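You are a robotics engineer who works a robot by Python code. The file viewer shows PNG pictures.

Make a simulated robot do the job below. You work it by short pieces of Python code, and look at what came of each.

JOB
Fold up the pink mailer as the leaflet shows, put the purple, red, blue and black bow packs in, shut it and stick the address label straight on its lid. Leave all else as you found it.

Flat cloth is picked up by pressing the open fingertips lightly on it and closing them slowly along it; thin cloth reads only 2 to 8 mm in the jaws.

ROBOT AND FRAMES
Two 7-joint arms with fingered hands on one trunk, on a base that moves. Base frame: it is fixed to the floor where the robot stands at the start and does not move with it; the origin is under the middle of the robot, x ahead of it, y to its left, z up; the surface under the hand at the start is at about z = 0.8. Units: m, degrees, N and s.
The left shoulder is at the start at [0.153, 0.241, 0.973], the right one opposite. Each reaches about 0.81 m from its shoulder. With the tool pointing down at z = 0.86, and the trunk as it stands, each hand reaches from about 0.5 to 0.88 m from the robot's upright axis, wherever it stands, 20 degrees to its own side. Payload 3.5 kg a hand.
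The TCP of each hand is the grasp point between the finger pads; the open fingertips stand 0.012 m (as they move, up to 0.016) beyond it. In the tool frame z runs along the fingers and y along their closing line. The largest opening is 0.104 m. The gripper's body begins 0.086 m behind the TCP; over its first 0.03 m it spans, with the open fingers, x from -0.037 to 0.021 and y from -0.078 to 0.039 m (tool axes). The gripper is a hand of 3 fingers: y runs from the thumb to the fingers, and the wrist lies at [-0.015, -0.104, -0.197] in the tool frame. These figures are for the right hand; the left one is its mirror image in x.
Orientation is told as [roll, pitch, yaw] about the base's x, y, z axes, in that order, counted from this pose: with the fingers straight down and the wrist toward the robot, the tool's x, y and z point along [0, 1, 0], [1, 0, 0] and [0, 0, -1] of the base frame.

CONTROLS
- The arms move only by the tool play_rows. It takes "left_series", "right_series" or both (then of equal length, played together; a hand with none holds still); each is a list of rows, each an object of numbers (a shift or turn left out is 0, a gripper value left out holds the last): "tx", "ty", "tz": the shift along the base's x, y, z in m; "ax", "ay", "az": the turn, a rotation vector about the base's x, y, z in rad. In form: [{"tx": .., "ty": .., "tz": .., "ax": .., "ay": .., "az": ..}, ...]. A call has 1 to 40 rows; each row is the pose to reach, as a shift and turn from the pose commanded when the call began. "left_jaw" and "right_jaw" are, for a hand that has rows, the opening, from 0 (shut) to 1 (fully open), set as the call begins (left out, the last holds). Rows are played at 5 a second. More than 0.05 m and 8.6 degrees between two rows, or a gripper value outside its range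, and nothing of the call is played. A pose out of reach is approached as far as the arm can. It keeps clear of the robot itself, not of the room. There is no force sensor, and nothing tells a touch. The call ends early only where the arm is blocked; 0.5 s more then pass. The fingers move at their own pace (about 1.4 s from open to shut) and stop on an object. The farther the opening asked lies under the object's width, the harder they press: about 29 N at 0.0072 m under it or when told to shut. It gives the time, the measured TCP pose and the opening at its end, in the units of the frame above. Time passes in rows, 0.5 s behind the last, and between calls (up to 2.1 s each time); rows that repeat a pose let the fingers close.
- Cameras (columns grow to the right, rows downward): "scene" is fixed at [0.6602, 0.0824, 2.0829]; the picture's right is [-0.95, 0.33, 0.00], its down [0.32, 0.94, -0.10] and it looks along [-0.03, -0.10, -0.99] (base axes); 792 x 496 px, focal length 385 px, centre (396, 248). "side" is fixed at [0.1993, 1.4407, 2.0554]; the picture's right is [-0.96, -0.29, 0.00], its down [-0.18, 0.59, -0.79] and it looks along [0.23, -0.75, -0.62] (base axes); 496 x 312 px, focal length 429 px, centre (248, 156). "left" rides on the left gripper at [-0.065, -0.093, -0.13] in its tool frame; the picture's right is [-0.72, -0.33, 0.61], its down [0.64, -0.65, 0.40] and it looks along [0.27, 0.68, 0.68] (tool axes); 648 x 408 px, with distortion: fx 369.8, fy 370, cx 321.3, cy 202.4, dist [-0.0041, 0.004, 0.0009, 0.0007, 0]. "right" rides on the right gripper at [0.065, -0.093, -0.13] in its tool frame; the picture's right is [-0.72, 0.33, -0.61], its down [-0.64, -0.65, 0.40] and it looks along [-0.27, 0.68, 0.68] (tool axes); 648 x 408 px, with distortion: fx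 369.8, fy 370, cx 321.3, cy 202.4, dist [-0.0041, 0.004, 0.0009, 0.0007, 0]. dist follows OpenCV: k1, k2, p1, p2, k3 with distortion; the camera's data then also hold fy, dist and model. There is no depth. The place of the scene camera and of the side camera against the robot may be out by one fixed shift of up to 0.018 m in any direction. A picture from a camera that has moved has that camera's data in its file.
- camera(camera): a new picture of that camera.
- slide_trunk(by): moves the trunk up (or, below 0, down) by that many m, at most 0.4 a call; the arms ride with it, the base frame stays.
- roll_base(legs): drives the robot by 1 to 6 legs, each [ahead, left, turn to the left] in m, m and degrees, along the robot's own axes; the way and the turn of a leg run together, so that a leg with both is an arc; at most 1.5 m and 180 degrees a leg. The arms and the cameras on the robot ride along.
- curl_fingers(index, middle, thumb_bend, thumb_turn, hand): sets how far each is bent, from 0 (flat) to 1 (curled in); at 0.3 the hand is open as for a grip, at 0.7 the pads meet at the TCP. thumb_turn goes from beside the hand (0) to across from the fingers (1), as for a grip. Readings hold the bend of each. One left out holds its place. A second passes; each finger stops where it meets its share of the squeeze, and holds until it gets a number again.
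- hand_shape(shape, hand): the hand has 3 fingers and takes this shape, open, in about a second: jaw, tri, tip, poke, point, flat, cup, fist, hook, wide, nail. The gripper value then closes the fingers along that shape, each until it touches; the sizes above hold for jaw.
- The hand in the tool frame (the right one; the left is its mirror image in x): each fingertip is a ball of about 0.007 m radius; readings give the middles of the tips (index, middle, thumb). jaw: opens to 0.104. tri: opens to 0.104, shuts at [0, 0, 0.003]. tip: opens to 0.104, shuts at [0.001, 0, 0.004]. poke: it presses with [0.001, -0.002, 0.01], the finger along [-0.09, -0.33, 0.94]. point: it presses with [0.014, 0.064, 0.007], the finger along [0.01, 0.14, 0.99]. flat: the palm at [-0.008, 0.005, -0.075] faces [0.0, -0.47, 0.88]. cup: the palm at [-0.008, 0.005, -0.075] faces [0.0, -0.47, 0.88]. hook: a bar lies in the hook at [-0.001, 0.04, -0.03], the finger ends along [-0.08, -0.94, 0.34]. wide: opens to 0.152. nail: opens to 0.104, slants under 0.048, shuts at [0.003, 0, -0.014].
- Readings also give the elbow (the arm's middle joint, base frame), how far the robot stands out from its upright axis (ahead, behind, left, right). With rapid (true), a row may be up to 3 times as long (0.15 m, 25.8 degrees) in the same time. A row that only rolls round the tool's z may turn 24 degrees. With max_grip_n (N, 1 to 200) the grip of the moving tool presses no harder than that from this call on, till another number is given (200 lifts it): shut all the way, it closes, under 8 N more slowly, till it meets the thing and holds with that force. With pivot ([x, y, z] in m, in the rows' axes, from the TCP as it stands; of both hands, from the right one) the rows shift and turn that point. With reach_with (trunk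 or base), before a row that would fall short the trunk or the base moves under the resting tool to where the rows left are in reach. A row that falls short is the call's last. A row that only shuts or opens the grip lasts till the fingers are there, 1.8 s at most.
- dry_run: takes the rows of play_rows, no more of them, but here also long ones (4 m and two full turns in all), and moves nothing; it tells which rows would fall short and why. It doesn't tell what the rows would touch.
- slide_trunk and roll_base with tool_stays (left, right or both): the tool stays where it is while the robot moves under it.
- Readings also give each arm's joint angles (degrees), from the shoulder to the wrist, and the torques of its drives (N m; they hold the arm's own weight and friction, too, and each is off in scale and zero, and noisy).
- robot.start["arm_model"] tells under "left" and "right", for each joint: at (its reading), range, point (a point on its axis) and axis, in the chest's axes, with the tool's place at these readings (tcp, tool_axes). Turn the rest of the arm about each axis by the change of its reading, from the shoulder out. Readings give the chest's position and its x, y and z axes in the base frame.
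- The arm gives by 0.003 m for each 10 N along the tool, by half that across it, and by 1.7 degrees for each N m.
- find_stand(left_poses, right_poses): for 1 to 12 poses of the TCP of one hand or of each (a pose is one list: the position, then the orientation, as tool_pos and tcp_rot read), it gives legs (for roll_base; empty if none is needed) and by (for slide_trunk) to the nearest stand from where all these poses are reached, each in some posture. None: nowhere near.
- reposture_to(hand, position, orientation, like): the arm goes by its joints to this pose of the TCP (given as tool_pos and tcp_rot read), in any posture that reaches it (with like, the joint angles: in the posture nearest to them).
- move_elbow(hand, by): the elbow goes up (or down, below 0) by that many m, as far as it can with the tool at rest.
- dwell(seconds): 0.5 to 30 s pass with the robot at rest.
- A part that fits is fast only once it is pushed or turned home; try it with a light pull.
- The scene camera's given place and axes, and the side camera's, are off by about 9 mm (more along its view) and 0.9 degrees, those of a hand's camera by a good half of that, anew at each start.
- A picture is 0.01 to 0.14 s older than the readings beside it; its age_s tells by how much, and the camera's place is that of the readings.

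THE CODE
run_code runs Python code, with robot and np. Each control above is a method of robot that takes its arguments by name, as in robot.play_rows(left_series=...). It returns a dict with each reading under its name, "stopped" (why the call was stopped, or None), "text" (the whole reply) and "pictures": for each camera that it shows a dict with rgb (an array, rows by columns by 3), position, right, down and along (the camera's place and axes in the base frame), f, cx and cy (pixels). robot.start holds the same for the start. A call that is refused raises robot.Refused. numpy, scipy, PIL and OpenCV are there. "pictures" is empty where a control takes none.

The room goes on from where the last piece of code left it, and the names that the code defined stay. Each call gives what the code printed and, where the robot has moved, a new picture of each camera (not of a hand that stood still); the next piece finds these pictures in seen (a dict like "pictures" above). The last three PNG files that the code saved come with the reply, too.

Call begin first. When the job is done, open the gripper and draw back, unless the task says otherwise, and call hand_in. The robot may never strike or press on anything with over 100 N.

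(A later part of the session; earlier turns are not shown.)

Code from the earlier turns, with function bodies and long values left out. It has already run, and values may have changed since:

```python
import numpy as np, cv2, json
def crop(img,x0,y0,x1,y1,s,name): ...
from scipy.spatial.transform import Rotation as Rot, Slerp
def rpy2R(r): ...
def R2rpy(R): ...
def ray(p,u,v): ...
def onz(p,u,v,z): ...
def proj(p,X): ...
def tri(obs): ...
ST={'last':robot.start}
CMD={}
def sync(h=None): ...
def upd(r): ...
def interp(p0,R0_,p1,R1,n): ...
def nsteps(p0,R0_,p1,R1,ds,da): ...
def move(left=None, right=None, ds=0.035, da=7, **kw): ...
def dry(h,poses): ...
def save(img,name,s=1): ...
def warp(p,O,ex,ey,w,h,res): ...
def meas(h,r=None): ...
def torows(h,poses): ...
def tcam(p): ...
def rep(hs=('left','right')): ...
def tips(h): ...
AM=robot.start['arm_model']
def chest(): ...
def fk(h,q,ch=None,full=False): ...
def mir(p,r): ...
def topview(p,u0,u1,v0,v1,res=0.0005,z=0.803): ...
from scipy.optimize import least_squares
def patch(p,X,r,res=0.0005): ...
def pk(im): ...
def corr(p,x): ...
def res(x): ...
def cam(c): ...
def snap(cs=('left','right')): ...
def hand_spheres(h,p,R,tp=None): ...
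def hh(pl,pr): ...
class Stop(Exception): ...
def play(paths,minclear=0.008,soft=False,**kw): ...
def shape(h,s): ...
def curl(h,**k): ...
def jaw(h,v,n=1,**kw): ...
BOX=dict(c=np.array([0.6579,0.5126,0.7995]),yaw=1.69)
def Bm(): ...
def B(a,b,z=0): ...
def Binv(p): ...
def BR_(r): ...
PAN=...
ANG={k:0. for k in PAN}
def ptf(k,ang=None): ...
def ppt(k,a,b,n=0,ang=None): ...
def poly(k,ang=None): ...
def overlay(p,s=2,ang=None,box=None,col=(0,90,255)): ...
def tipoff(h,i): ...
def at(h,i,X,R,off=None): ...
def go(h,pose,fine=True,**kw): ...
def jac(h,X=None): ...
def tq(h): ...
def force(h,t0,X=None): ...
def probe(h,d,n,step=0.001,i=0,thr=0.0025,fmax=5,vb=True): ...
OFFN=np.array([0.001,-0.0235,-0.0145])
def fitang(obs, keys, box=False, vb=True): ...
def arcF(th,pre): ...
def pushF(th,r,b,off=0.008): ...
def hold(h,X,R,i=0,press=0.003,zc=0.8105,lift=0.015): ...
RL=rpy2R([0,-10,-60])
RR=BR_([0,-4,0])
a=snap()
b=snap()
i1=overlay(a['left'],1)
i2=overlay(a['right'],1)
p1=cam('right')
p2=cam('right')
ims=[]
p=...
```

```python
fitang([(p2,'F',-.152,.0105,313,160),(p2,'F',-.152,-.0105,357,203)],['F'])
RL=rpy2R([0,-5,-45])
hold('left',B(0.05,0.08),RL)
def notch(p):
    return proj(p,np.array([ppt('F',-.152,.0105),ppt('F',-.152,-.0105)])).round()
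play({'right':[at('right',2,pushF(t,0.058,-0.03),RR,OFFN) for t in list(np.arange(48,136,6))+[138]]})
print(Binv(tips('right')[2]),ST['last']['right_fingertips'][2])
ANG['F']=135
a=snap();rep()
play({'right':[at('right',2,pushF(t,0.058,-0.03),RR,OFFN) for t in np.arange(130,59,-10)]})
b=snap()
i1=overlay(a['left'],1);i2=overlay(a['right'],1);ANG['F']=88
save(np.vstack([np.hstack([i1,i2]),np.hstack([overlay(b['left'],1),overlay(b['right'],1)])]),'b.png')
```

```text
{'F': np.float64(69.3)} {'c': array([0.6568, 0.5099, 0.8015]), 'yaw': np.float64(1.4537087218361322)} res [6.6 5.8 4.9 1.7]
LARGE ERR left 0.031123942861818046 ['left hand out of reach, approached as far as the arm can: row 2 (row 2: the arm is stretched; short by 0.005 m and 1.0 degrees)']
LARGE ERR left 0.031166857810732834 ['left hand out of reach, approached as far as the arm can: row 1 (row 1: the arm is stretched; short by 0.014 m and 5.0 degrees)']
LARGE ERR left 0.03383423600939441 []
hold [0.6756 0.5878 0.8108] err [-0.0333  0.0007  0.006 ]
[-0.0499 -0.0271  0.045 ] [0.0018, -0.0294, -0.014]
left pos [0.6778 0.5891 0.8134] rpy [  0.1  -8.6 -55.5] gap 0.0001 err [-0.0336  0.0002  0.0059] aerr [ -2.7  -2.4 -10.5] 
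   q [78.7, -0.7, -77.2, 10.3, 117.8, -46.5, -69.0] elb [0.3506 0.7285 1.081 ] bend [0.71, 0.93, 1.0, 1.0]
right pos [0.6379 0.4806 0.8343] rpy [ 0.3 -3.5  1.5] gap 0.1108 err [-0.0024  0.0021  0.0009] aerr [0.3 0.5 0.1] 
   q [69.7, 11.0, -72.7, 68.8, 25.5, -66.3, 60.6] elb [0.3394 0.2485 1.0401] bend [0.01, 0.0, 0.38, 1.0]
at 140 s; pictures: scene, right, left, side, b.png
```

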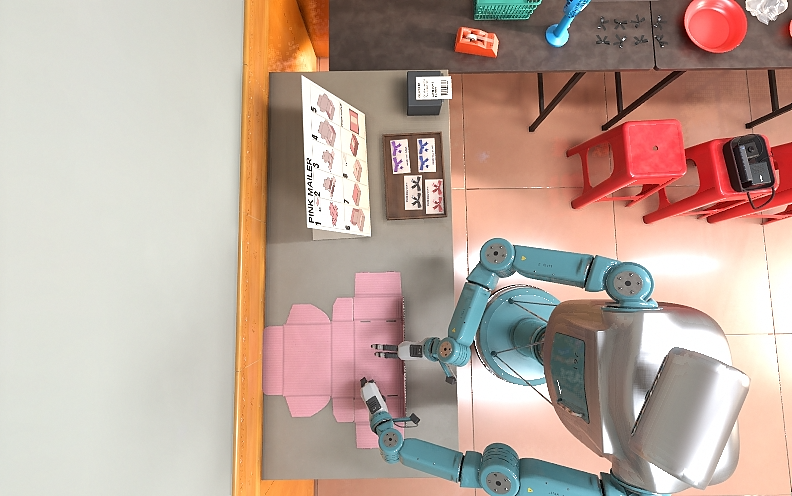

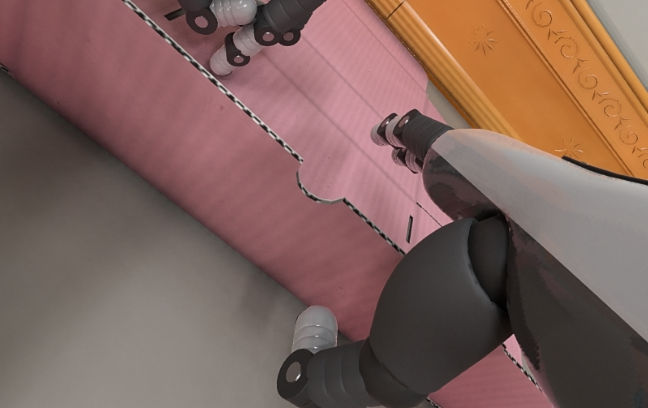

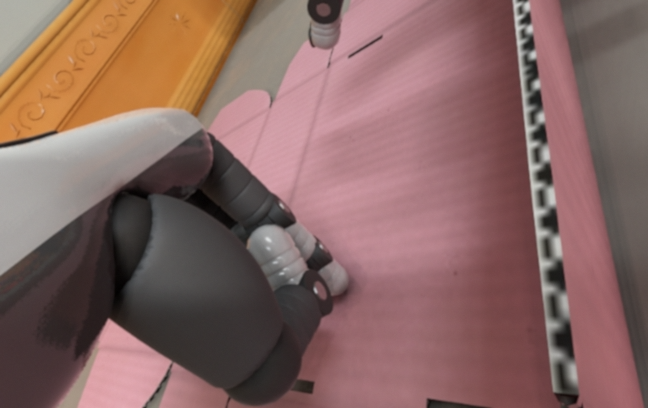

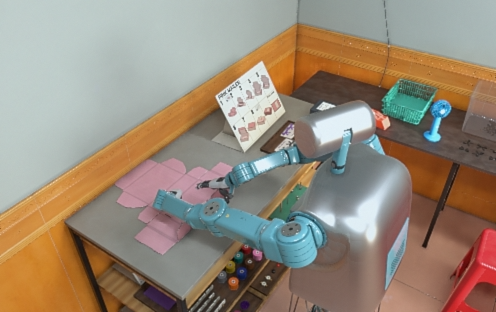

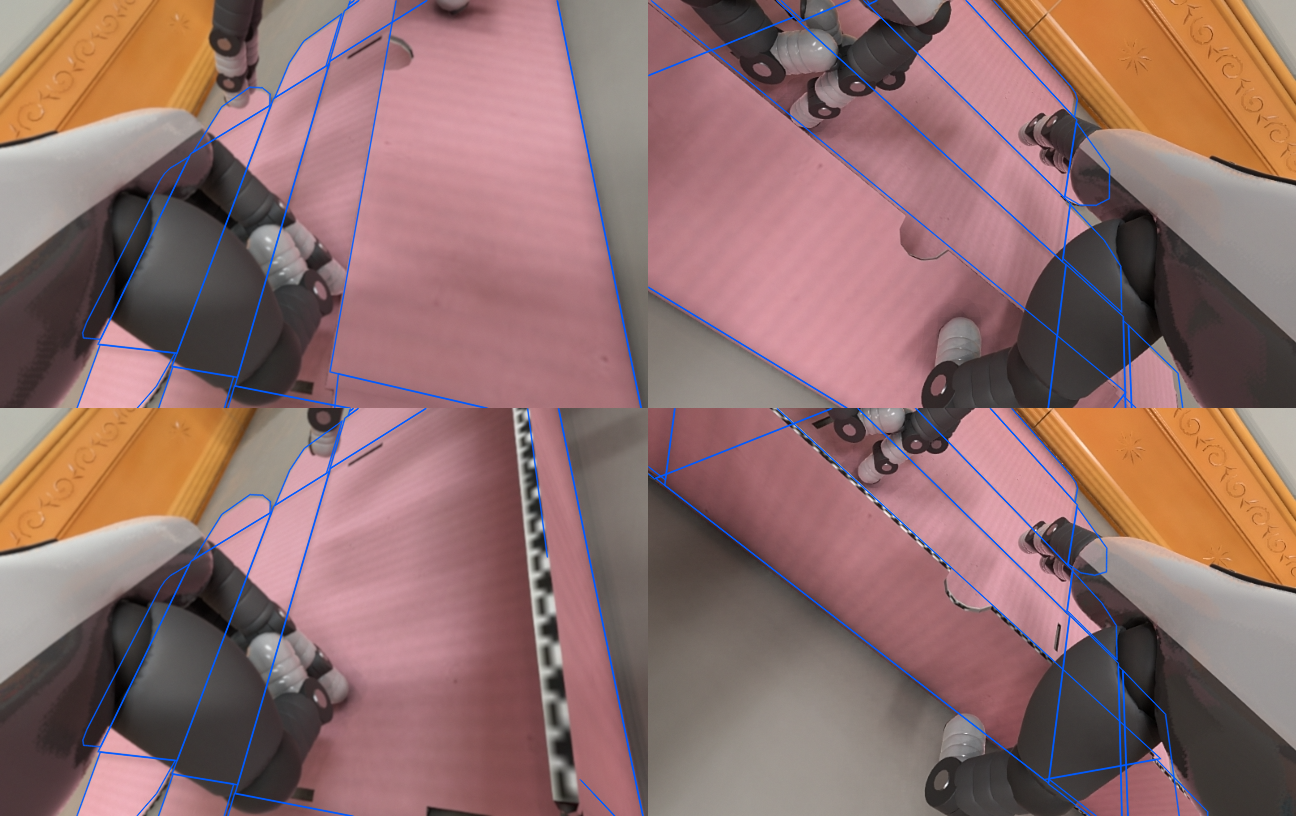

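```python
import time
def play(paths,minclear=0.008,soft=False,check=True,**kw):
    n=max(len(v) for v in paths.values())
    paths={h:list(v)+[v[-1]]*(n-len(v)) for h,v in paths.items()}
    c=[hh(paths['left'][i] if 'left' in paths else CMD['left'],paths['right'][i] if 'right' in paths else CMD['right']) for i in range(n)]
    if min(c)<minclear and min(c)<hh(CMD['left'],CMD['right'])-0.001: raise Stop('hands too close %.3f at row %d of %d'%(min(c),np.argmin(c),n))
    for i in range(0,n,40):
        args={h+'_series':torows(h,v[i:i+40]) for h,v in paths.items()}
        r=upd(robot.play_rows(**args,**kw))
        short=[l for l in r['text'].split('\n') if 'short' in l or 'out of reach' in l]
        if r.get('stopped') or short:
            for h in paths: sync(h)
            print(short)
            if soft: return r
            rep();raise Stop(str(r['stopped'])+str(short))
        for h,v in paths.items(): CMD[h]=v[i:i+40][-1]
        for h in paths:
            e=np.linalg.norm(meas(h)[0]-CMD[h][0])
            if e>0.012: print('LARGE ERR',h,e)
    return r
sync()
move(left=(CMD['left'][0]+[-0.005,0,0.02],None),right=(CMD['right'][0]+[-0.03,0,0.06],None))
move(left=([0.62,0.64,0.93],rpy2R([0,-10,-45])))
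def ik(h,p,R,q0,ch,it=60,qpref=None):
    rg=np.array(AM[h]['range']);lo=rg[:,0]+3;hi=rg[:,1]-3
    def f(q):
        pp,RR_=fk(h,q,ch)
        return np.r_[(pp-p)*1000,np.degrees(Rot.from_matrix(RR_@R.T).as_rotvec())*3,(q-q0)*0.004,0.6*((q-rg.mean(1))/(np.ptp(rg,axis=1)/2))**4]
    s=least_squares(f,np.clip(q0,lo+.1,hi-.1),bounds=(lo,hi),max_nfev=it)
    return s.x,np.linalg.norm(s.fun[:6])
fT=np.array([0,.762,.647]);nT=np.array([0,-.647,.762])
def Rfn(f,n,ft=fT,nt=nT):
    f=np.array(f,float);f/=np.linalg.norm(f);n=np.array(n,float);n=n-f*(n@f);n/=np.linalg.norm(n)
    return np.c_[f,n,np.cross(f,n)]@np.c_[ft,nt,np.cross(ft,nt)].T
def Rside(psi,slope=15,yaw=-90,s=1):
    y=np.radians(yaw);sl=np.radians(slope);ps=np.radians(psi)
    f=np.array([np.cos(y)*np.cos(sl),np.sin(y)*np.cos(sl),-np.sin(sl)])
    up=np.array([0,0,1.]);up=up-f*(up@f);up/=np.linalg.norm(up)
    return Rfn(f,Rot.from_rotvec(f*ps*s).apply(up))
MIDL=np.array([0.0115,0.1062,-0.0188])
cp,cR=chest();print(cp)
for du,dv,uc in [(0.0,0,0.62),(0.1,0,0.62),(0.1,0.1,0.62),(0.1,-0.1,0.62)]:
    q=np.array(ST['last']['left_joint angles']);print(du,dv,uc)
    for th,psi in [(60,170),(60,130),(140,100),(90,90),(45,45),(0,0)]:
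        t=np.radians(th);R=Rside(psi);X=np.array([uc+0.05*np.cos(t),0.61,0.808+0.05*np.sin(t)])
        q,e=ik('left',X-R@MIDL,R,q,(cp+[du,dv,0],cR));_,_,pts,_=fk('left',q,(cp+[du,dv,0],cR),True)
        print('  ',th,psi,q.round(0),round(e,1),'elb',pts[3].round(2),'wr',pts[5].round(2))
```

```text
[0.0492 0.516  1.1823]
0.0 0 0.62
   60 170 [  75.   15.  -90.   11.  153.  -75. -105.] 40.1 elb [0.34 0.81 1.06] wr [0.59 0.86 0.95]
   60 130 [ 75.  16. -87.  11. 151. -84. -66.] 40.4 elb [0.34 0.82 1.06] wr [0.59 0.87 0.95]
   140 100 [ 70.  17. -79.  11. 148. -97. -38.] 8.3 elb [0.33 0.82 1.04] wr [0.57 0.88 0.92]
   90 90 [ 73.  17. -73.  11. 144. -96. -24.] 24.6 elb [0.34 0.82 1.06] wr [0.59 0.88 0.95]
   45 45 [ 72.  16. -62.  11. 144. -91.  24.] 46.0 elb [0.34 0.82 1.06] wr [0.58 0.88 0.94]
   0 0 [ 69.  14. -58.  11. 145. -79.  69.] 60.5 elb [0.33 0.81 1.05] wr [0.58 0.86 0.92]
0.1 0 0.62
   60 170 [ 60.  30. -61.  43. 127. -77. -93.] 0.0 elb [0.39 0.89 1.02] wr [0.65 0.88 0.92]
   60 130 [ 57.  29. -52.  43. 122. -87. -53.] 0.0 elb [0.38 0.88 1.01] wr [0.65 0.88 0.92]
   140 100 [ 42.  38. -43.  69. 124. -84. -17.] 0.0 elb [0.32 0.93 0.98] wr [0.58 0.88 0.91]
   90 90 [ 48.  33. -42.  59. 124. -90.  -6.] 0.0 elb [0.35 0.91 0.99] wr [0.62 0.88 0.93]
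   45 45 [ 56.  23. -38.  37. 125. -96.  31.] 0.0 elb [0.39 0.86 1.  ] wr [0.65 0.88 0.91]
   0 0 [ 64.  15. -46.  11. 135. -94.  63.] 8.0 elb [0.42 0.82 1.03] wr [0.66 0.88 0.89]
0.1 0.1 0.62
   60 170 [ 59.  23. -61.  51. 122. -66. -83.] 0.0 elb [0.39 0.96 1.01] wr [0.65 0.88 0.92]
   60 130 [ 55.  21. -52.  51. 117. -77. -44.] 0.0 elb [0.39 0.95 0.99] wr [0.65 0.88 0.92]
   140 100 [ 41.  29. -45.  74. 116. -75.  -8.] 0.0 elb [0.33 0.99 0.96] wr [0.58 0.88 0.91]
   90 90 [ 47.  23. -42.  65. 116. -81.   1.] 0.0 elb [0.36 0.96 0.97] wr [0.62 0.88 0.93]
   45 45 [ 52.  15. -36.  46. 119. -85.  38.] 0.0 elb [0.38 0.92 0.98] wr [0.65 0.88 0.91]
   0 0 [ 63.   4. -34.  12. 122. -87.  64.] 0.7 elb [0.42 0.87 1.02] wr [0.67 0.88 0.88]
0.1 -0.1 0.62
   60 170 [  70.   27.  -87.   11.  152.  -93. -112.] 4.4 elb [0.41 0.77 1.05] wr [0.64 0.87 0.93]
   60 130 [  70.   27.  -82.   11.  146. -102.  -73.] 4.5 elb [0.41 0.77 1.05] wr [0.64 0.88 0.92]
   140 100 [ 50.  45. -55.  53. 135. -94. -30.] 0.0 elb [0.33 0.86 1.02] wr [0.58 0.88 0.91]
   90 90 [  57.   38.  -51.   40.  132. -103.  -19.] 0.0 elb [0.36 0.83 1.02] wr [0.62 0.88 0.93]
   45 45 [  66.   26.  -49.   11.  132. -111.   18.] 9.9 elb [0.41 0.77 1.04] wr [0.64 0.88 0.92]
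   0 0 [ 65.  25. -58.  11. 148. -99.  63.] 25.6 elb [0.41 0.77 1.03] wr [0.63 0.87 0.9 ]
at 142 s; pictures: scene, right, left, side
```

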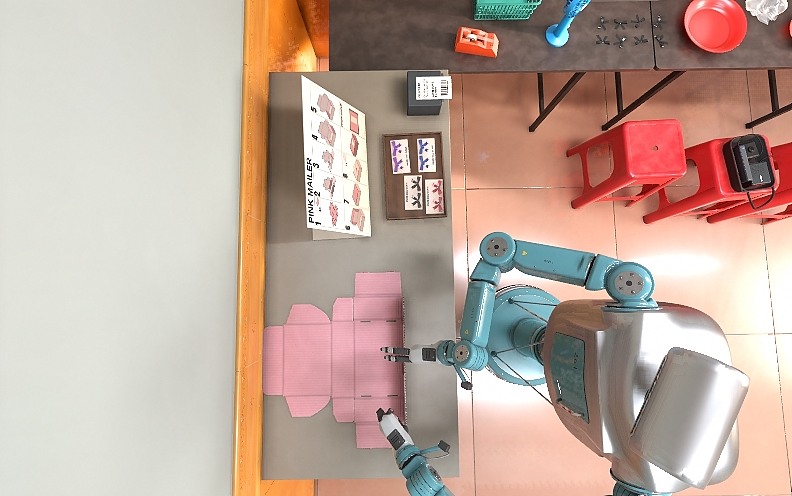

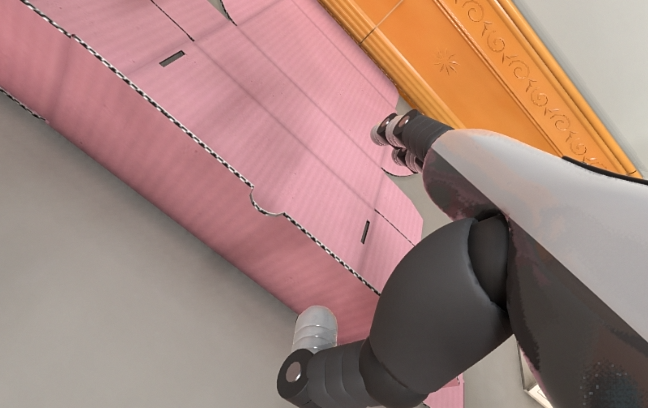

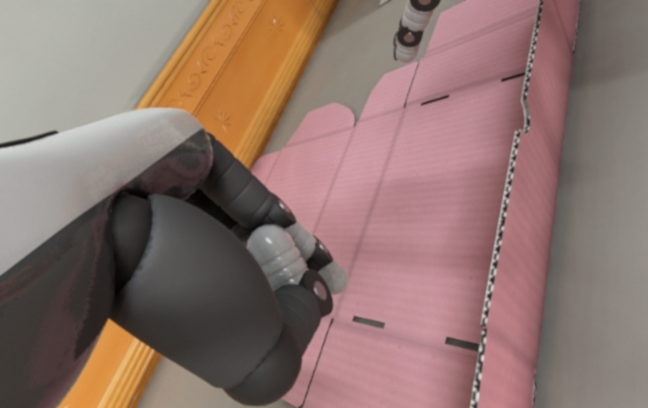

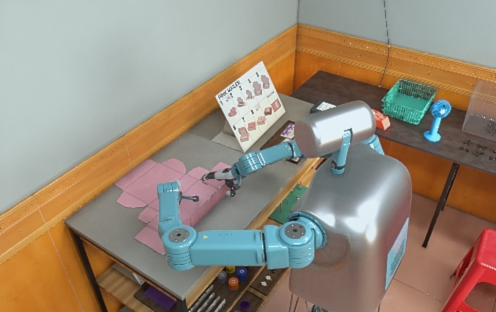

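```python
def chestfor(du,dv,dz):
    # dz relative to trunk +0.2 state, robot at u=0,v=0.5126
    t=-dz/0.2;pit=8.57+(21.85-8.57)*t
    return np.array([0.0542-0.003+0.0796*t+du,0.5126+dv,1.1811+dz]),Rot.from_euler('y',pit,degrees=True).as_matrix()
MIDR=MIDL*[-1,1,1]
def Rdown(slope,yaw,roll=0): return Rside(180+roll,slope,yaw)
for du,dv,dz,uc in [(0.1,0.04,0,0.61),(0.1,0.04,-0.07,0.61),(0.08,0.04,-0.12,0.62)]:
    ch=chestfor(du,dv,dz)
    q=np.array(ST['last']['left_joint angles']);print(du,dv,dz,uc)
    for th,psi in [(60,170),(60,130),(140,100),(90,90),(45,45),(0,0)]:
        t=np.radians(th);R=Rside(psi);X=np.array([uc+0.05*np.cos(t),0.59,0.808+0.05*np.sin(t)])
        q,e=ik('left',X-R@MIDL,R,q,ch);_,_,pts,_=fk('left',q,ch,True)
        if th!=60: print('  ',th,psi,q.round(0),round(e,1),'elb',pts[3].round(2),'wr',pts[5].round(2))
    for yw in (30,50):
        R=Rdown(56,yw);X=np.array([uc-0.1,0.57,0.81]);q,e=ik('right',X-R@MIDR,R,np.array(ST['last']['right_joint angles']),ch);_,_,pts,_=fk('right',q,ch,True)
        print('  R',yw,q.round(0),round(e,1),'elb',pts[3].round(2),'wr',pts[5].round(2),R2rpy(R).round(0))
```

```text
0.1 0.04 0 0.61
   140 100 [ 38.  36. -43.  78. 120. -76. -11.] 0.0 elb [0.32 0.95 0.97] wr [0.57 0.86 0.91]
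   90 90 [ 44.  31. -40.  69. 119. -83.   0.] 0.0 elb [0.34 0.93 0.97] wr [0.61 0.86 0.93]
   45 45 [ 48.  22. -34.  53. 122. -87.  39.] 0.0 elb [0.37 0.89 0.97] wr [0.64 0.86 0.91]
   0 0 [ 53.  14. -27.  32. 118. -87.  73.] 0.0 elb [0.4  0.85 0.99] wr [0.66 0.86 0.88]
  R 30 [ 71.  24. -96. 128.  39. -86.  75.] 0.0 elb [0.42 0.21 1.04] wr [0.38 0.49 1.04] [ 0. 16. 30.]
  R 50 [ 68.  33. -89. 127.  45. -77.  44.] 0.0 elb [0.4  0.17 1.04] wr [0.41 0.45 1.04] [ 0. 16. 50.]
0.1 0.04 -0.07 0.61
   140 100 [ 42.  45. -41.  97. 123. -71.   2.] 0.0 elb [0.33 0.99 0.92] wr [0.57 0.86 0.91]
   90 90 [ 46.  38. -36.  89. 121. -78.  14.] 0.0 elb [0.35 0.97 0.91] wr [0.61 0.86 0.93]
   45 45 [ 48.  30. -30.  77. 123. -81.  55.] 0.0 elb [0.37 0.93 0.9 ] wr [0.64 0.86 0.91]
   0 0 [ 48.  24. -27.  67. 121. -77.  93.] 0.0 elb [0.38 0.9  0.89] wr [0.66 0.86 0.88]
  R 30 [ 90.  21. -96. 138.  52. -91.  87.] 0.0 elb [0.48 0.23 1.04] wr [0.38 0.49 1.04] [ 0. 16. 30.]
  R 50 [ 78.  32. -83. 138.  54. -88.  51.] 0.0 elb [0.44 0.17 1.  ] wr [0.41 0.45 1.04] [ 0. 16. 50.]
0.08 0.04 -0.12 0.62
   140 100 [ 49.  45. -37. 100. 123. -73.  10.] 0.0 elb [0.34 0.99 0.88] wr [0.58 0.86 0.91]
   90 90 [ 54.  38. -34.  92. 122. -80.  21.] 0.0 elb [0.37 0.97 0.87] wr [0.62 0.86 0.93]
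   45 45 [ 56.  30. -29.  80. 124. -81.  62.] 0.0 elb [0.39 0.93 0.86] wr [0.65 0.86 0.91]
   0 0 [ 55.  25. -26.  72. 121. -76. 101.] 0.0 elb [0.39 0.91 0.85] wr [0.67 0.86 0.88]
  R 30 [106.  21. -94. 138.  65. -87.  88.] 0.0 elb [0.49 0.23 1.05] wr [0.39 0.49 1.04] [ 0. 16. 30.]
  R 50 [ 89.  32. -78. 138.  65. -90.  52.] 0.0 elb [0.46 0.18 0.98] wr [0.42 0.45 1.04] [ 0. 16. 50.]
at 142 s; pictures: none, as the robot has not moved
```

```python
move(left=([0.55,0.70,0.98],rpy2R([0,0,-40])),right=([0.55,0.36,0.98],rpy2R([0,0,40])))
for h in ('left','right'):
    shape(h,'flat');curl(h,index=0,middle=0,thumb_bend=0,thumb_turn=0.3);r=curl(h,index=0,middle=0,thumb_bend=0,thumb_turn=0.3)
    print(h,r[h+'_bend'],r[h+'_fingertips'])
r=curl('left',thumb_turn=1);r=curl('left',thumb_turn=1);print(r['left_bend'],r['left_fingertips'])
r=curl('right',thumb_turn=0);r=curl('right',thumb_turn=0);print(r['right_bend'],r['right_fingertips'])
upd(robot.slide_trunk(by=-0.03))
r=upd(robot.roll_base(legs=[[0.1,0.04,0]]));sync();print(r['robot x, y, heading'],r['stands out'],chest());rep()
```

```text
left [0.0, 0.0, 0.07, 0.28] [[-0.0121, 0.096, -0.0255], [0.0114, 0.1055, -0.0197], [-0.0925, -0.0621, -0.0509]]
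right [0.01, 0.0, 0.06, 0.28] [[0.0131, 0.0966, -0.0248], [-0.0115, 0.1062, -0.0188], [0.0915, -0.0609, -0.0514]]
[0.0, 0.0, 0.05, 0.98] [[-0.0121, 0.096, -0.0255], [0.0114, 0.1055, -0.0197], [-0.0016, -0.0787, -0.0087]]
[0.01, 0.0, 0.0, 0.03] [[0.0131, 0.0966, -0.0248], [-0.0115, 0.1062, -0.0188], [0.107, -0.0468, -0.0894]]
[0.2691, 0.4971, -17.7] [0.658, 0.24, 0.52, 0.498] (array([0.1587, 0.5554, 1.1516]), array([[ 0.9846, -0.013 ,  0.1744],
       [ 0.0128,  0.9999,  0.002 ],
       [-0.1744,  0.0002,  0.9847]]))
left pos [0.6527 0.7423 0.95  ] rpy [ -0.1   0.2 -40.2] gap 0.1612 err [0. 0. 0.] aerr [0. 0. 0.] 
   q [77.7, 47.2, -59.9, 102.4, 72.4, -69.4, 8.8] elb [0.3836 1.0039 1.0768] bend [0.0, 0.0, 0.03, 0.97]
right pos [0.6486 0.4005 0.9506] rpy [-0.4 -0.2 39.9] gap 0.1679 err [0. 0. 0.] aerr [0. 0. 0.] 
   q [67.8, 40.6, -46.2, 105.9, 62.8, -79.2, 11.1] elb [0.3994 0.1358 1.036 ] bend [0.01, 0.0, 0.0, 0.03]
at 158 s; pictures: scene, right, left, side
```

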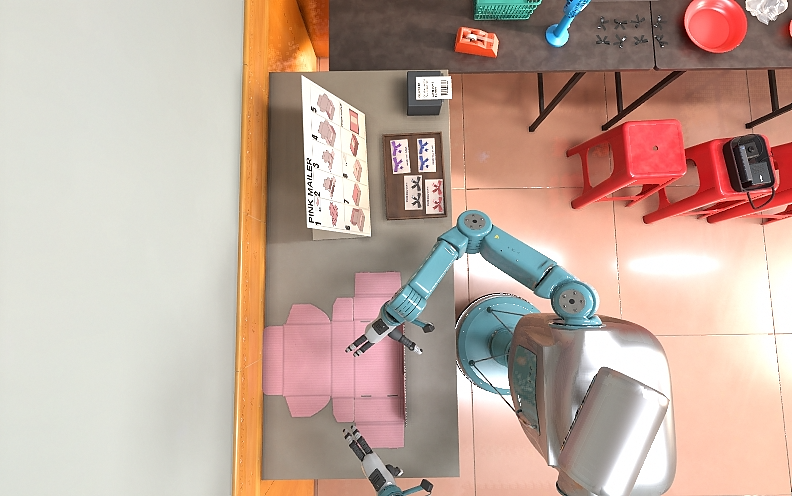

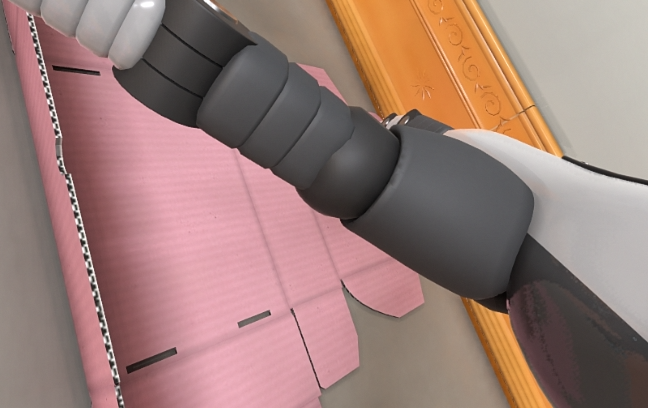

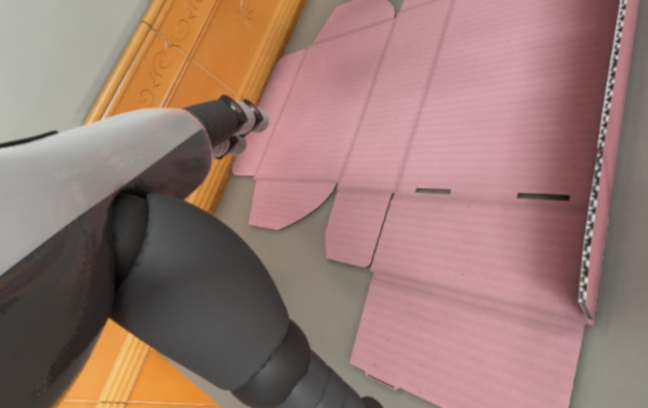

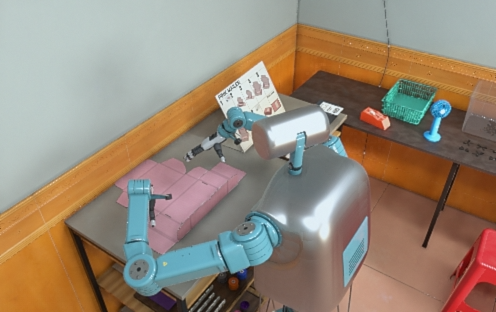

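```python
def dpoly(V,X):
    n=np.cross(V[1]-V[0],V[2]-V[1]);n/=np.linalg.norm(n)
    d=(X-V[0])@n;Q=X-d[:,None]*n;ins=np.ones(len(X),bool);de=np.full(len(X),9.)
    for i in range(len(V)):
        a,b=V[i],V[(i+1)%len(V)];e=b-a
        ins&=(np.cross(e,Q-a)@n>=0)
        t=np.clip((X-a)@e/(e@e),0,1);de=np.minimum(de,np.linalg.norm(X-a-t[:,None]*e,axis=1))
    return np.where(ins,np.abs(d),de)
NAMES=['wr']*3+['palm']*4+['cam']+['idx']*6+['mid']*6+['thb']*6
def clear(h,pose=None,ang=None,lim=0.012,tp=None):
    L=hand_spheres(h,*(pose or CMD[h]),tp=tp);out=[]
    for k in PAN:
        d=dpoly(poly(k,ang),L[:,:3])-L[:,3]-0.001;i=d.argmin()
        if d[i]<lim: out.append('%s-%s%d %.0f'%(k,NAMES[i],i,d[i]*1000))
    d=L[:,2]-L[:,3]-0.7995;i=d.argmin()
    if d[i]<lim: out.append('table-%s%d %.0f'%(NAMES[i],i,d[i]*1000))
    return out
def views(cs=('left','right'),s=1,name='a.png'):
    global V
    V=snap(tuple(cs)+('scene','side'))
    top=np.hstack([overlay(V[c],1) for c in ('left','right') if c in V])
    c=proj(V['scene'],B(0.05,0,0.04))[0].astype(int);c[1]=min(c[1],496-105)
    i1=overlay(V['scene'],3,box=(c[0]-108,c[1]-105,c[0]+108,c[1]+105))
    c=proj(V['side'],B(0.05,0,0.06))[0].astype(int)
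    i2=overlay(V['side'],4,box=(c[0]-81,c[1]-79,c[0]+81,c[1]+79))[:630]
    bot=np.hstack([i1,i2])
    if top.shape[1]<bot.shape[1]: top=np.hstack([top,top*0])
    save(np.vstack([top,bot]),name)
curl('right',thumb_turn=1);curl('right',thumb_turn=1)
RL=Rdown(56,-40);RR=Rdown(56,40)
pl=at('left',1,B(0.11,0.08,0.02),RL);pr=at('right',1,B(0.11,-0.08,0.02),RR)
print(clear('left',pl),clear('right',pr),hh(pl,pr))
move(left=pl,right=pr);sync();move(left=pl,right=pr)
print(tips('left'),tips('right'))
ql,qr=tq('left'),tq('right')
move(left=(pl[0]+[0,0,-0.017],None),right=(pr[0]+[0,0,-0.017],None),ds=0.004)
print(tips('left'),tips('right'),force('left',ql,tips('left')[1]),force('right',qr,tips('right')[1]))
views()
```

```text
[] [] 0.11894030943320621
[[0.745  0.5799 0.8279]
 [0.7657 0.5931 0.8196]
 [0.6189 0.6981 0.8602]] [[0.748  0.4476 0.8307]
 [0.7697 0.4337 0.8224]
 [0.6217 0.3276 0.8617]]
[[0.7454 0.5794 0.8166]
 [0.7655 0.5922 0.8078]
 [0.6183 0.6977 0.8444]] [[0.7476 0.4471 0.8137]
 [0.772  0.4361 0.8089]
 [0.6208 0.3274 0.8438]] [-0.4377  0.6148  6.2241] [ 0.3464 -0.7292  0.3923]
at 164 s; pictures: scene, right, left, side, a.png
```

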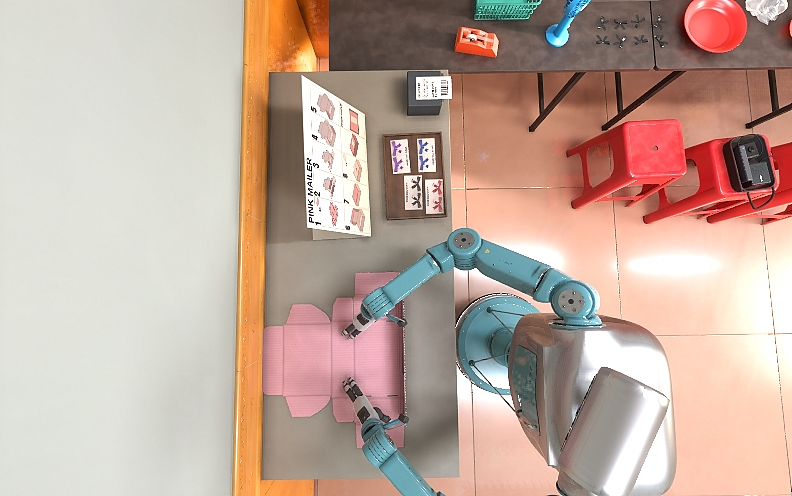

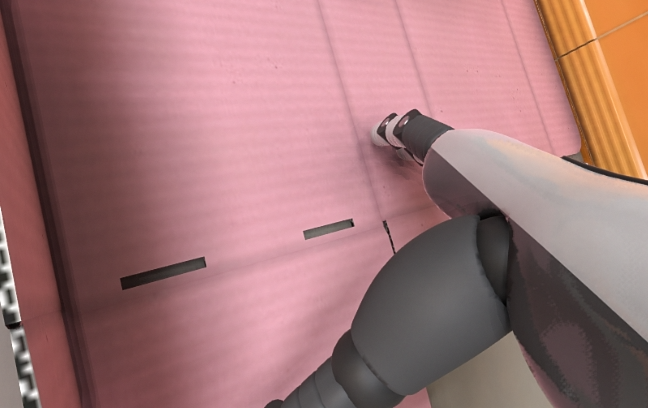

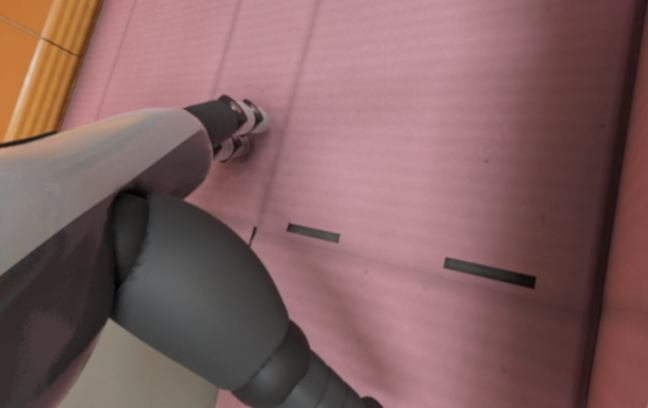

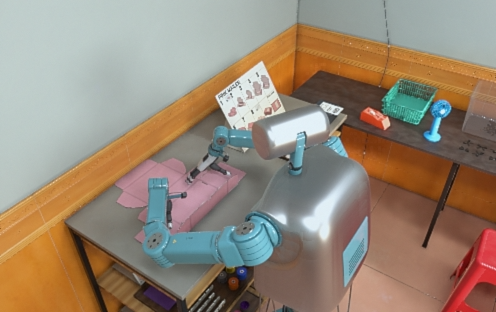

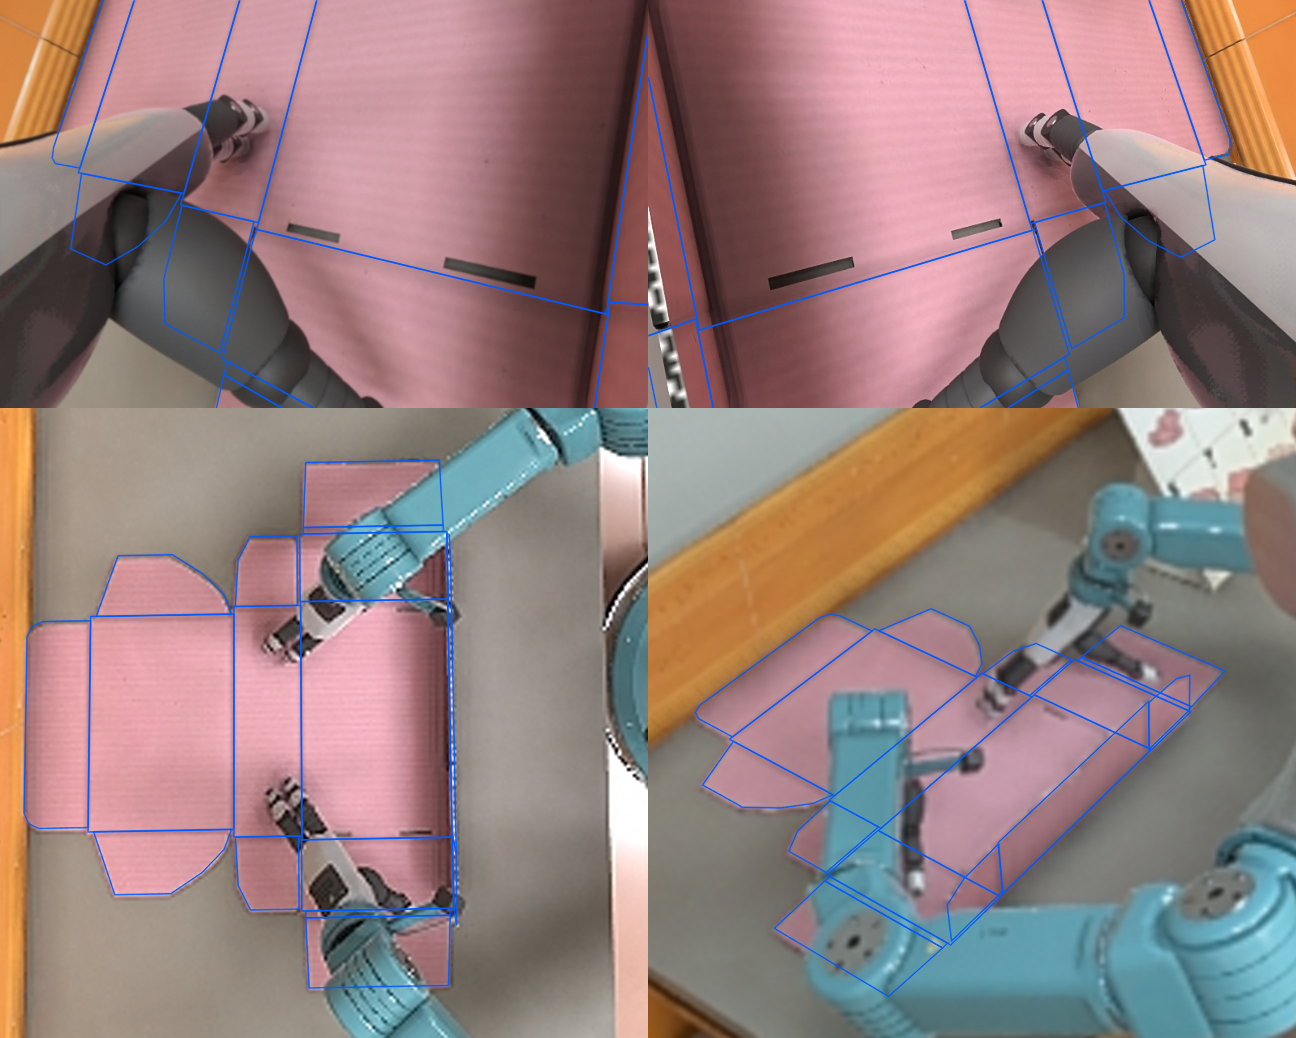

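```python
move(right=(CMD['right'][0]+[0,0,-0.002],None))
d=np.array([-0.125,0,0])
move(left=(CMD['left'][0]+d,None),right=(CMD['right'][0]+d,None),ds=0.01)
BOX['c']=BOX['c']+d
move(left=(CMD['left'][0]+[0,0,0.04],None),right=(CMD['right'][0]+[0,0,0.04],None),ds=0.015)
def findslots(p,r=0.03):
    out=[]
    for a in (-0.042,0.042):
        for b in (-0.1173,0.1173):
            X=B(a,b,0);uv=proj(p,X)[0]
            if not(20<uv[0]<628 and 15<uv[1]<393) or (X-p['position'])@p['along']<0.05: continue
            im=warp(p,B(a+r,b+r*0.6,0),Bm()@[0,-1,0],Bm()@[-1,0,0],2*r*0.6,2*r,0.0005).astype(np.float32)
            g=(im[...,0]-im[...,1])/(im[...,0]+25);m=(g<0.55*np.median(g)).astype(np.uint8)
            n,lab,st,ce=cv2.connectedComponentsWithStats(m)
            for i in range(1,n):
                if 56<st[i,3]<78 and 5<st[i,2]<20 and st[i,4]>280:
                    Y=B(a+r-ce[i,1]*0.0005,b+r*0.6-ce[i,0]*0.0005,0);out.append((a,b,Y))
    return out
def locate(ps,r=0.03):
    o=sum([findslots(p,r) for p in ps],[])
    if len(o)<2: print('slots:',len(o));return
    Q=np.array([(a,b) for a,b,_ in o]);Y=np.array([y[:2] for _,_,y in o]);q=Q-Q.mean(0);y=Y-Y.mean(0)
    th=np.arctan2((q[:,0]*y[:,1]-q[:,1]*y[:,0]).sum(),(q*y).sum())
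    BOX['yaw']=np.degrees(th);BOX['c']=np.r_[Y.mean(0)-Bm()[:2,:2]@Q.mean(0),BOX['c'][2]]
    print('slots',len(o),BOX,'res',np.abs(Q@Bm()[:2,:2].T+BOX['c'][:2]-Y).max().round(4))
locate(snap().values())
views();rep()
```

```text
slots: 0
left pos [0.5508 0.6529 0.8536] rpy [ -0.2  15.9 -39.7] gap 0.1612 err [ 0.0002  0.0003 -0.0004] aerr [0.  0.3 0.4] 
   q [72.6, 34.5, -72.2, 112.2, 58.7, -81.4, 32.0] elb [0.4102 0.9482 1.0338] bend [0.0, 0.0, 0.01, 0.94]
right pos [0.5544 0.3729 0.8529] rpy [-0.1 15.6 39.9] gap 0.159 err [ 0.0002  0.0003 -0.0002] aerr [-0.  -0.1 -0.1] 
   q [57.5, 47.0, -52.8, 116.6, 59.7, -84.2, 17.4] elb [0.3602 0.1137 1.0107] bend [0.01, 0.0, 0.05, 0.91]
at 169 s; pictures: scene, right, left, side, a.png
```

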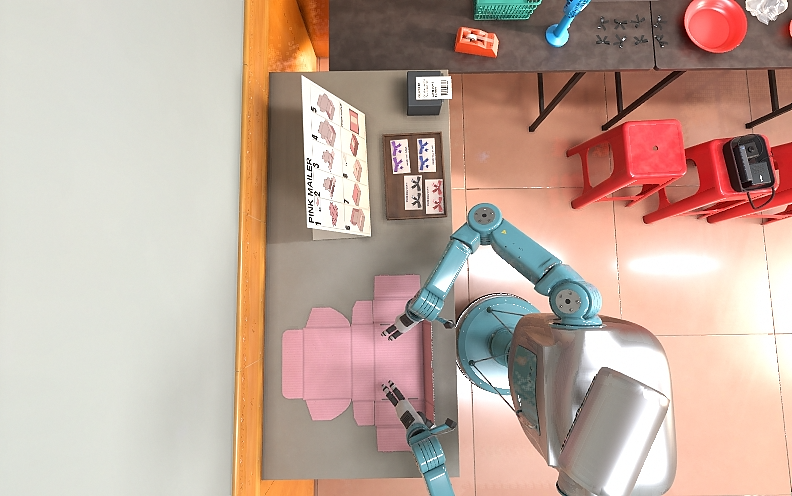

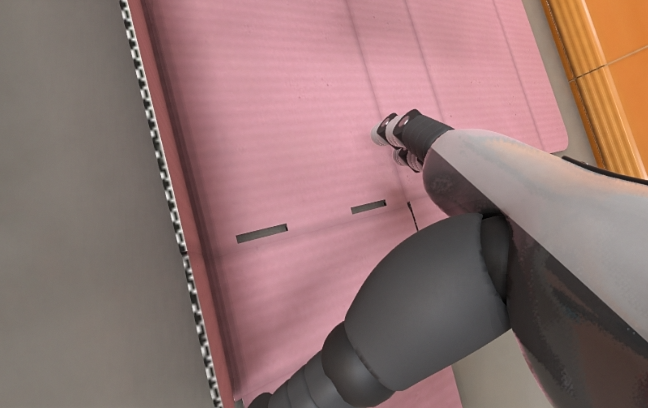

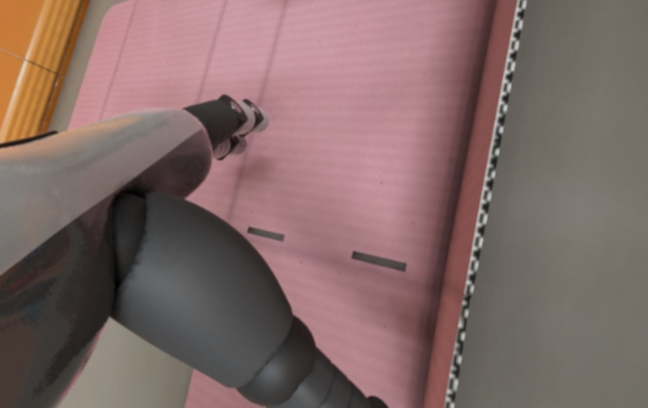

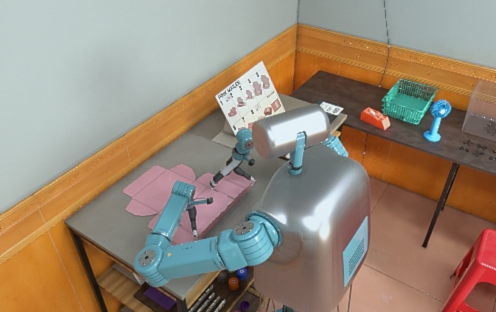

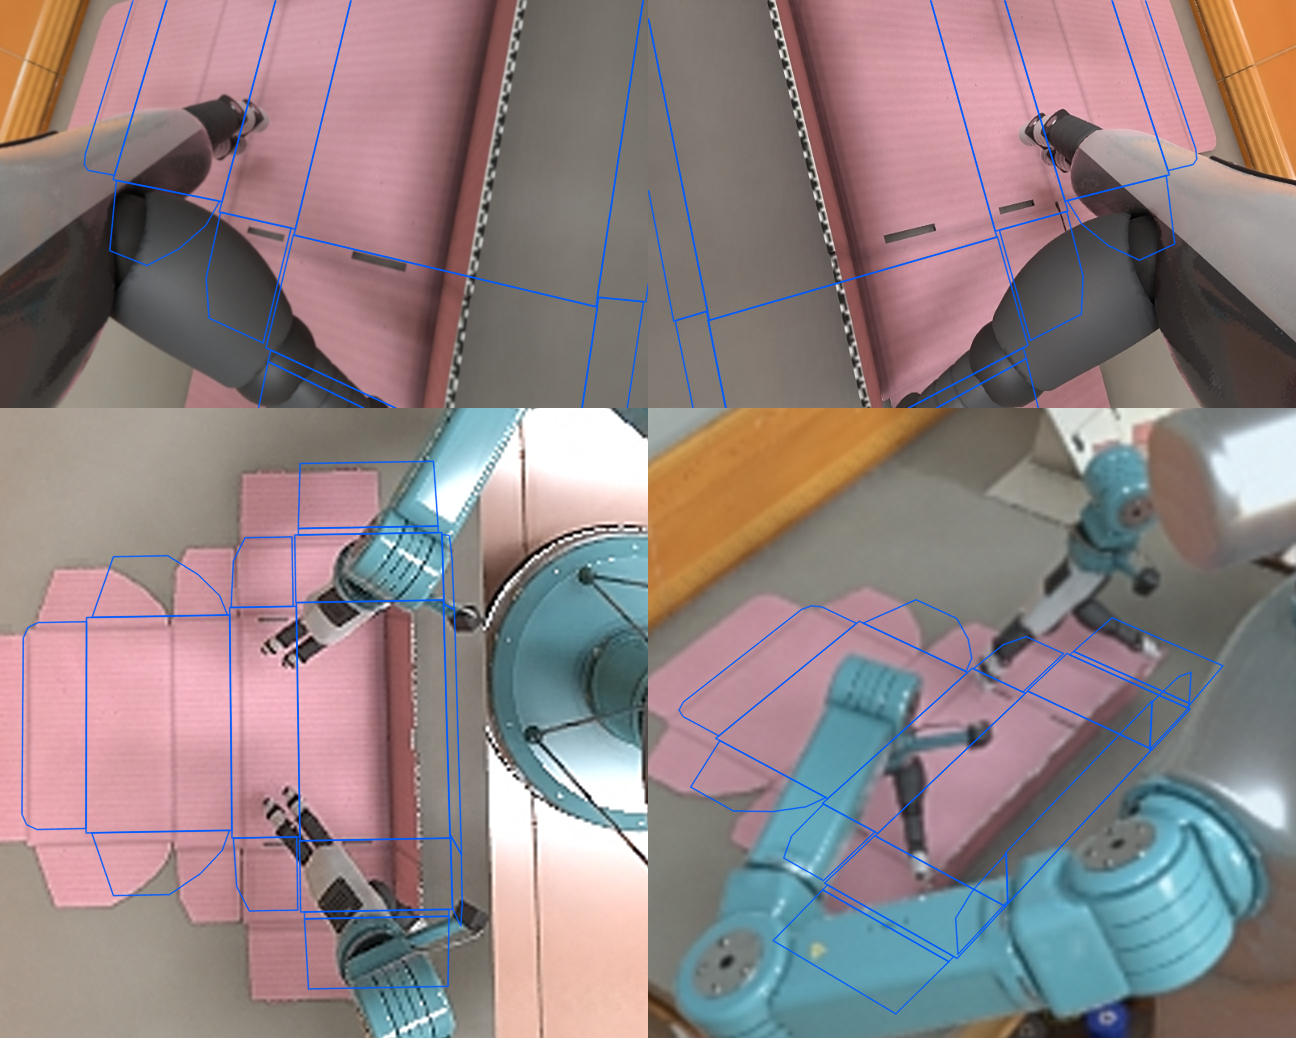

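```python
BOX['c']=BOX['c']+[0.064,0.01,0]
move(left=([0.56,0.70,0.95],rpy2R([0,10,-25])),right=([0.56,0.35,0.95],rpy2R([0,10,25])))
locate(snap().values());locate(snap().values())
ANG['F']=72
views();rep()
```

```text
slots 4 {'c': array([0.592 , 0.5222, 0.8015]), 'yaw': np.float64(2.1741221727591493)} res 0.001
slots 4 {'c': array([0.5921, 0.5222, 0.8015]), 'yaw': np.float64(2.138226571573123)} res 0.0011
left pos [0.5597 0.6992 0.9473] rpy [ -0.3  10.2 -24.7] gap 0.1611 err [-0.0003 -0.0008 -0.0027] aerr [-0.2  0.3  0.4] 
   q [78.6, 43.2, -62.2, 121.9, 63.6, -90.0, 45.2] elb [0.3982 0.988  1.0762] bend [0.0, 0.0, 0.01, 0.94]
right pos [0.56   0.3512 0.9511] rpy [ 0.   9.8 24.9] gap 0.1589 err [-0.      0.0012  0.0011] aerr [ 0.1 -0.2 -0.1] 
   q [64.2, 51.4, -43.7, 124.6, 64.2, -93.4, 33.8] elb [0.3633 0.0953 1.0466] bend [0.01, 0.0, 0.05, 0.91]
at 170 s; pictures: scene, right, left, side, a.png
```

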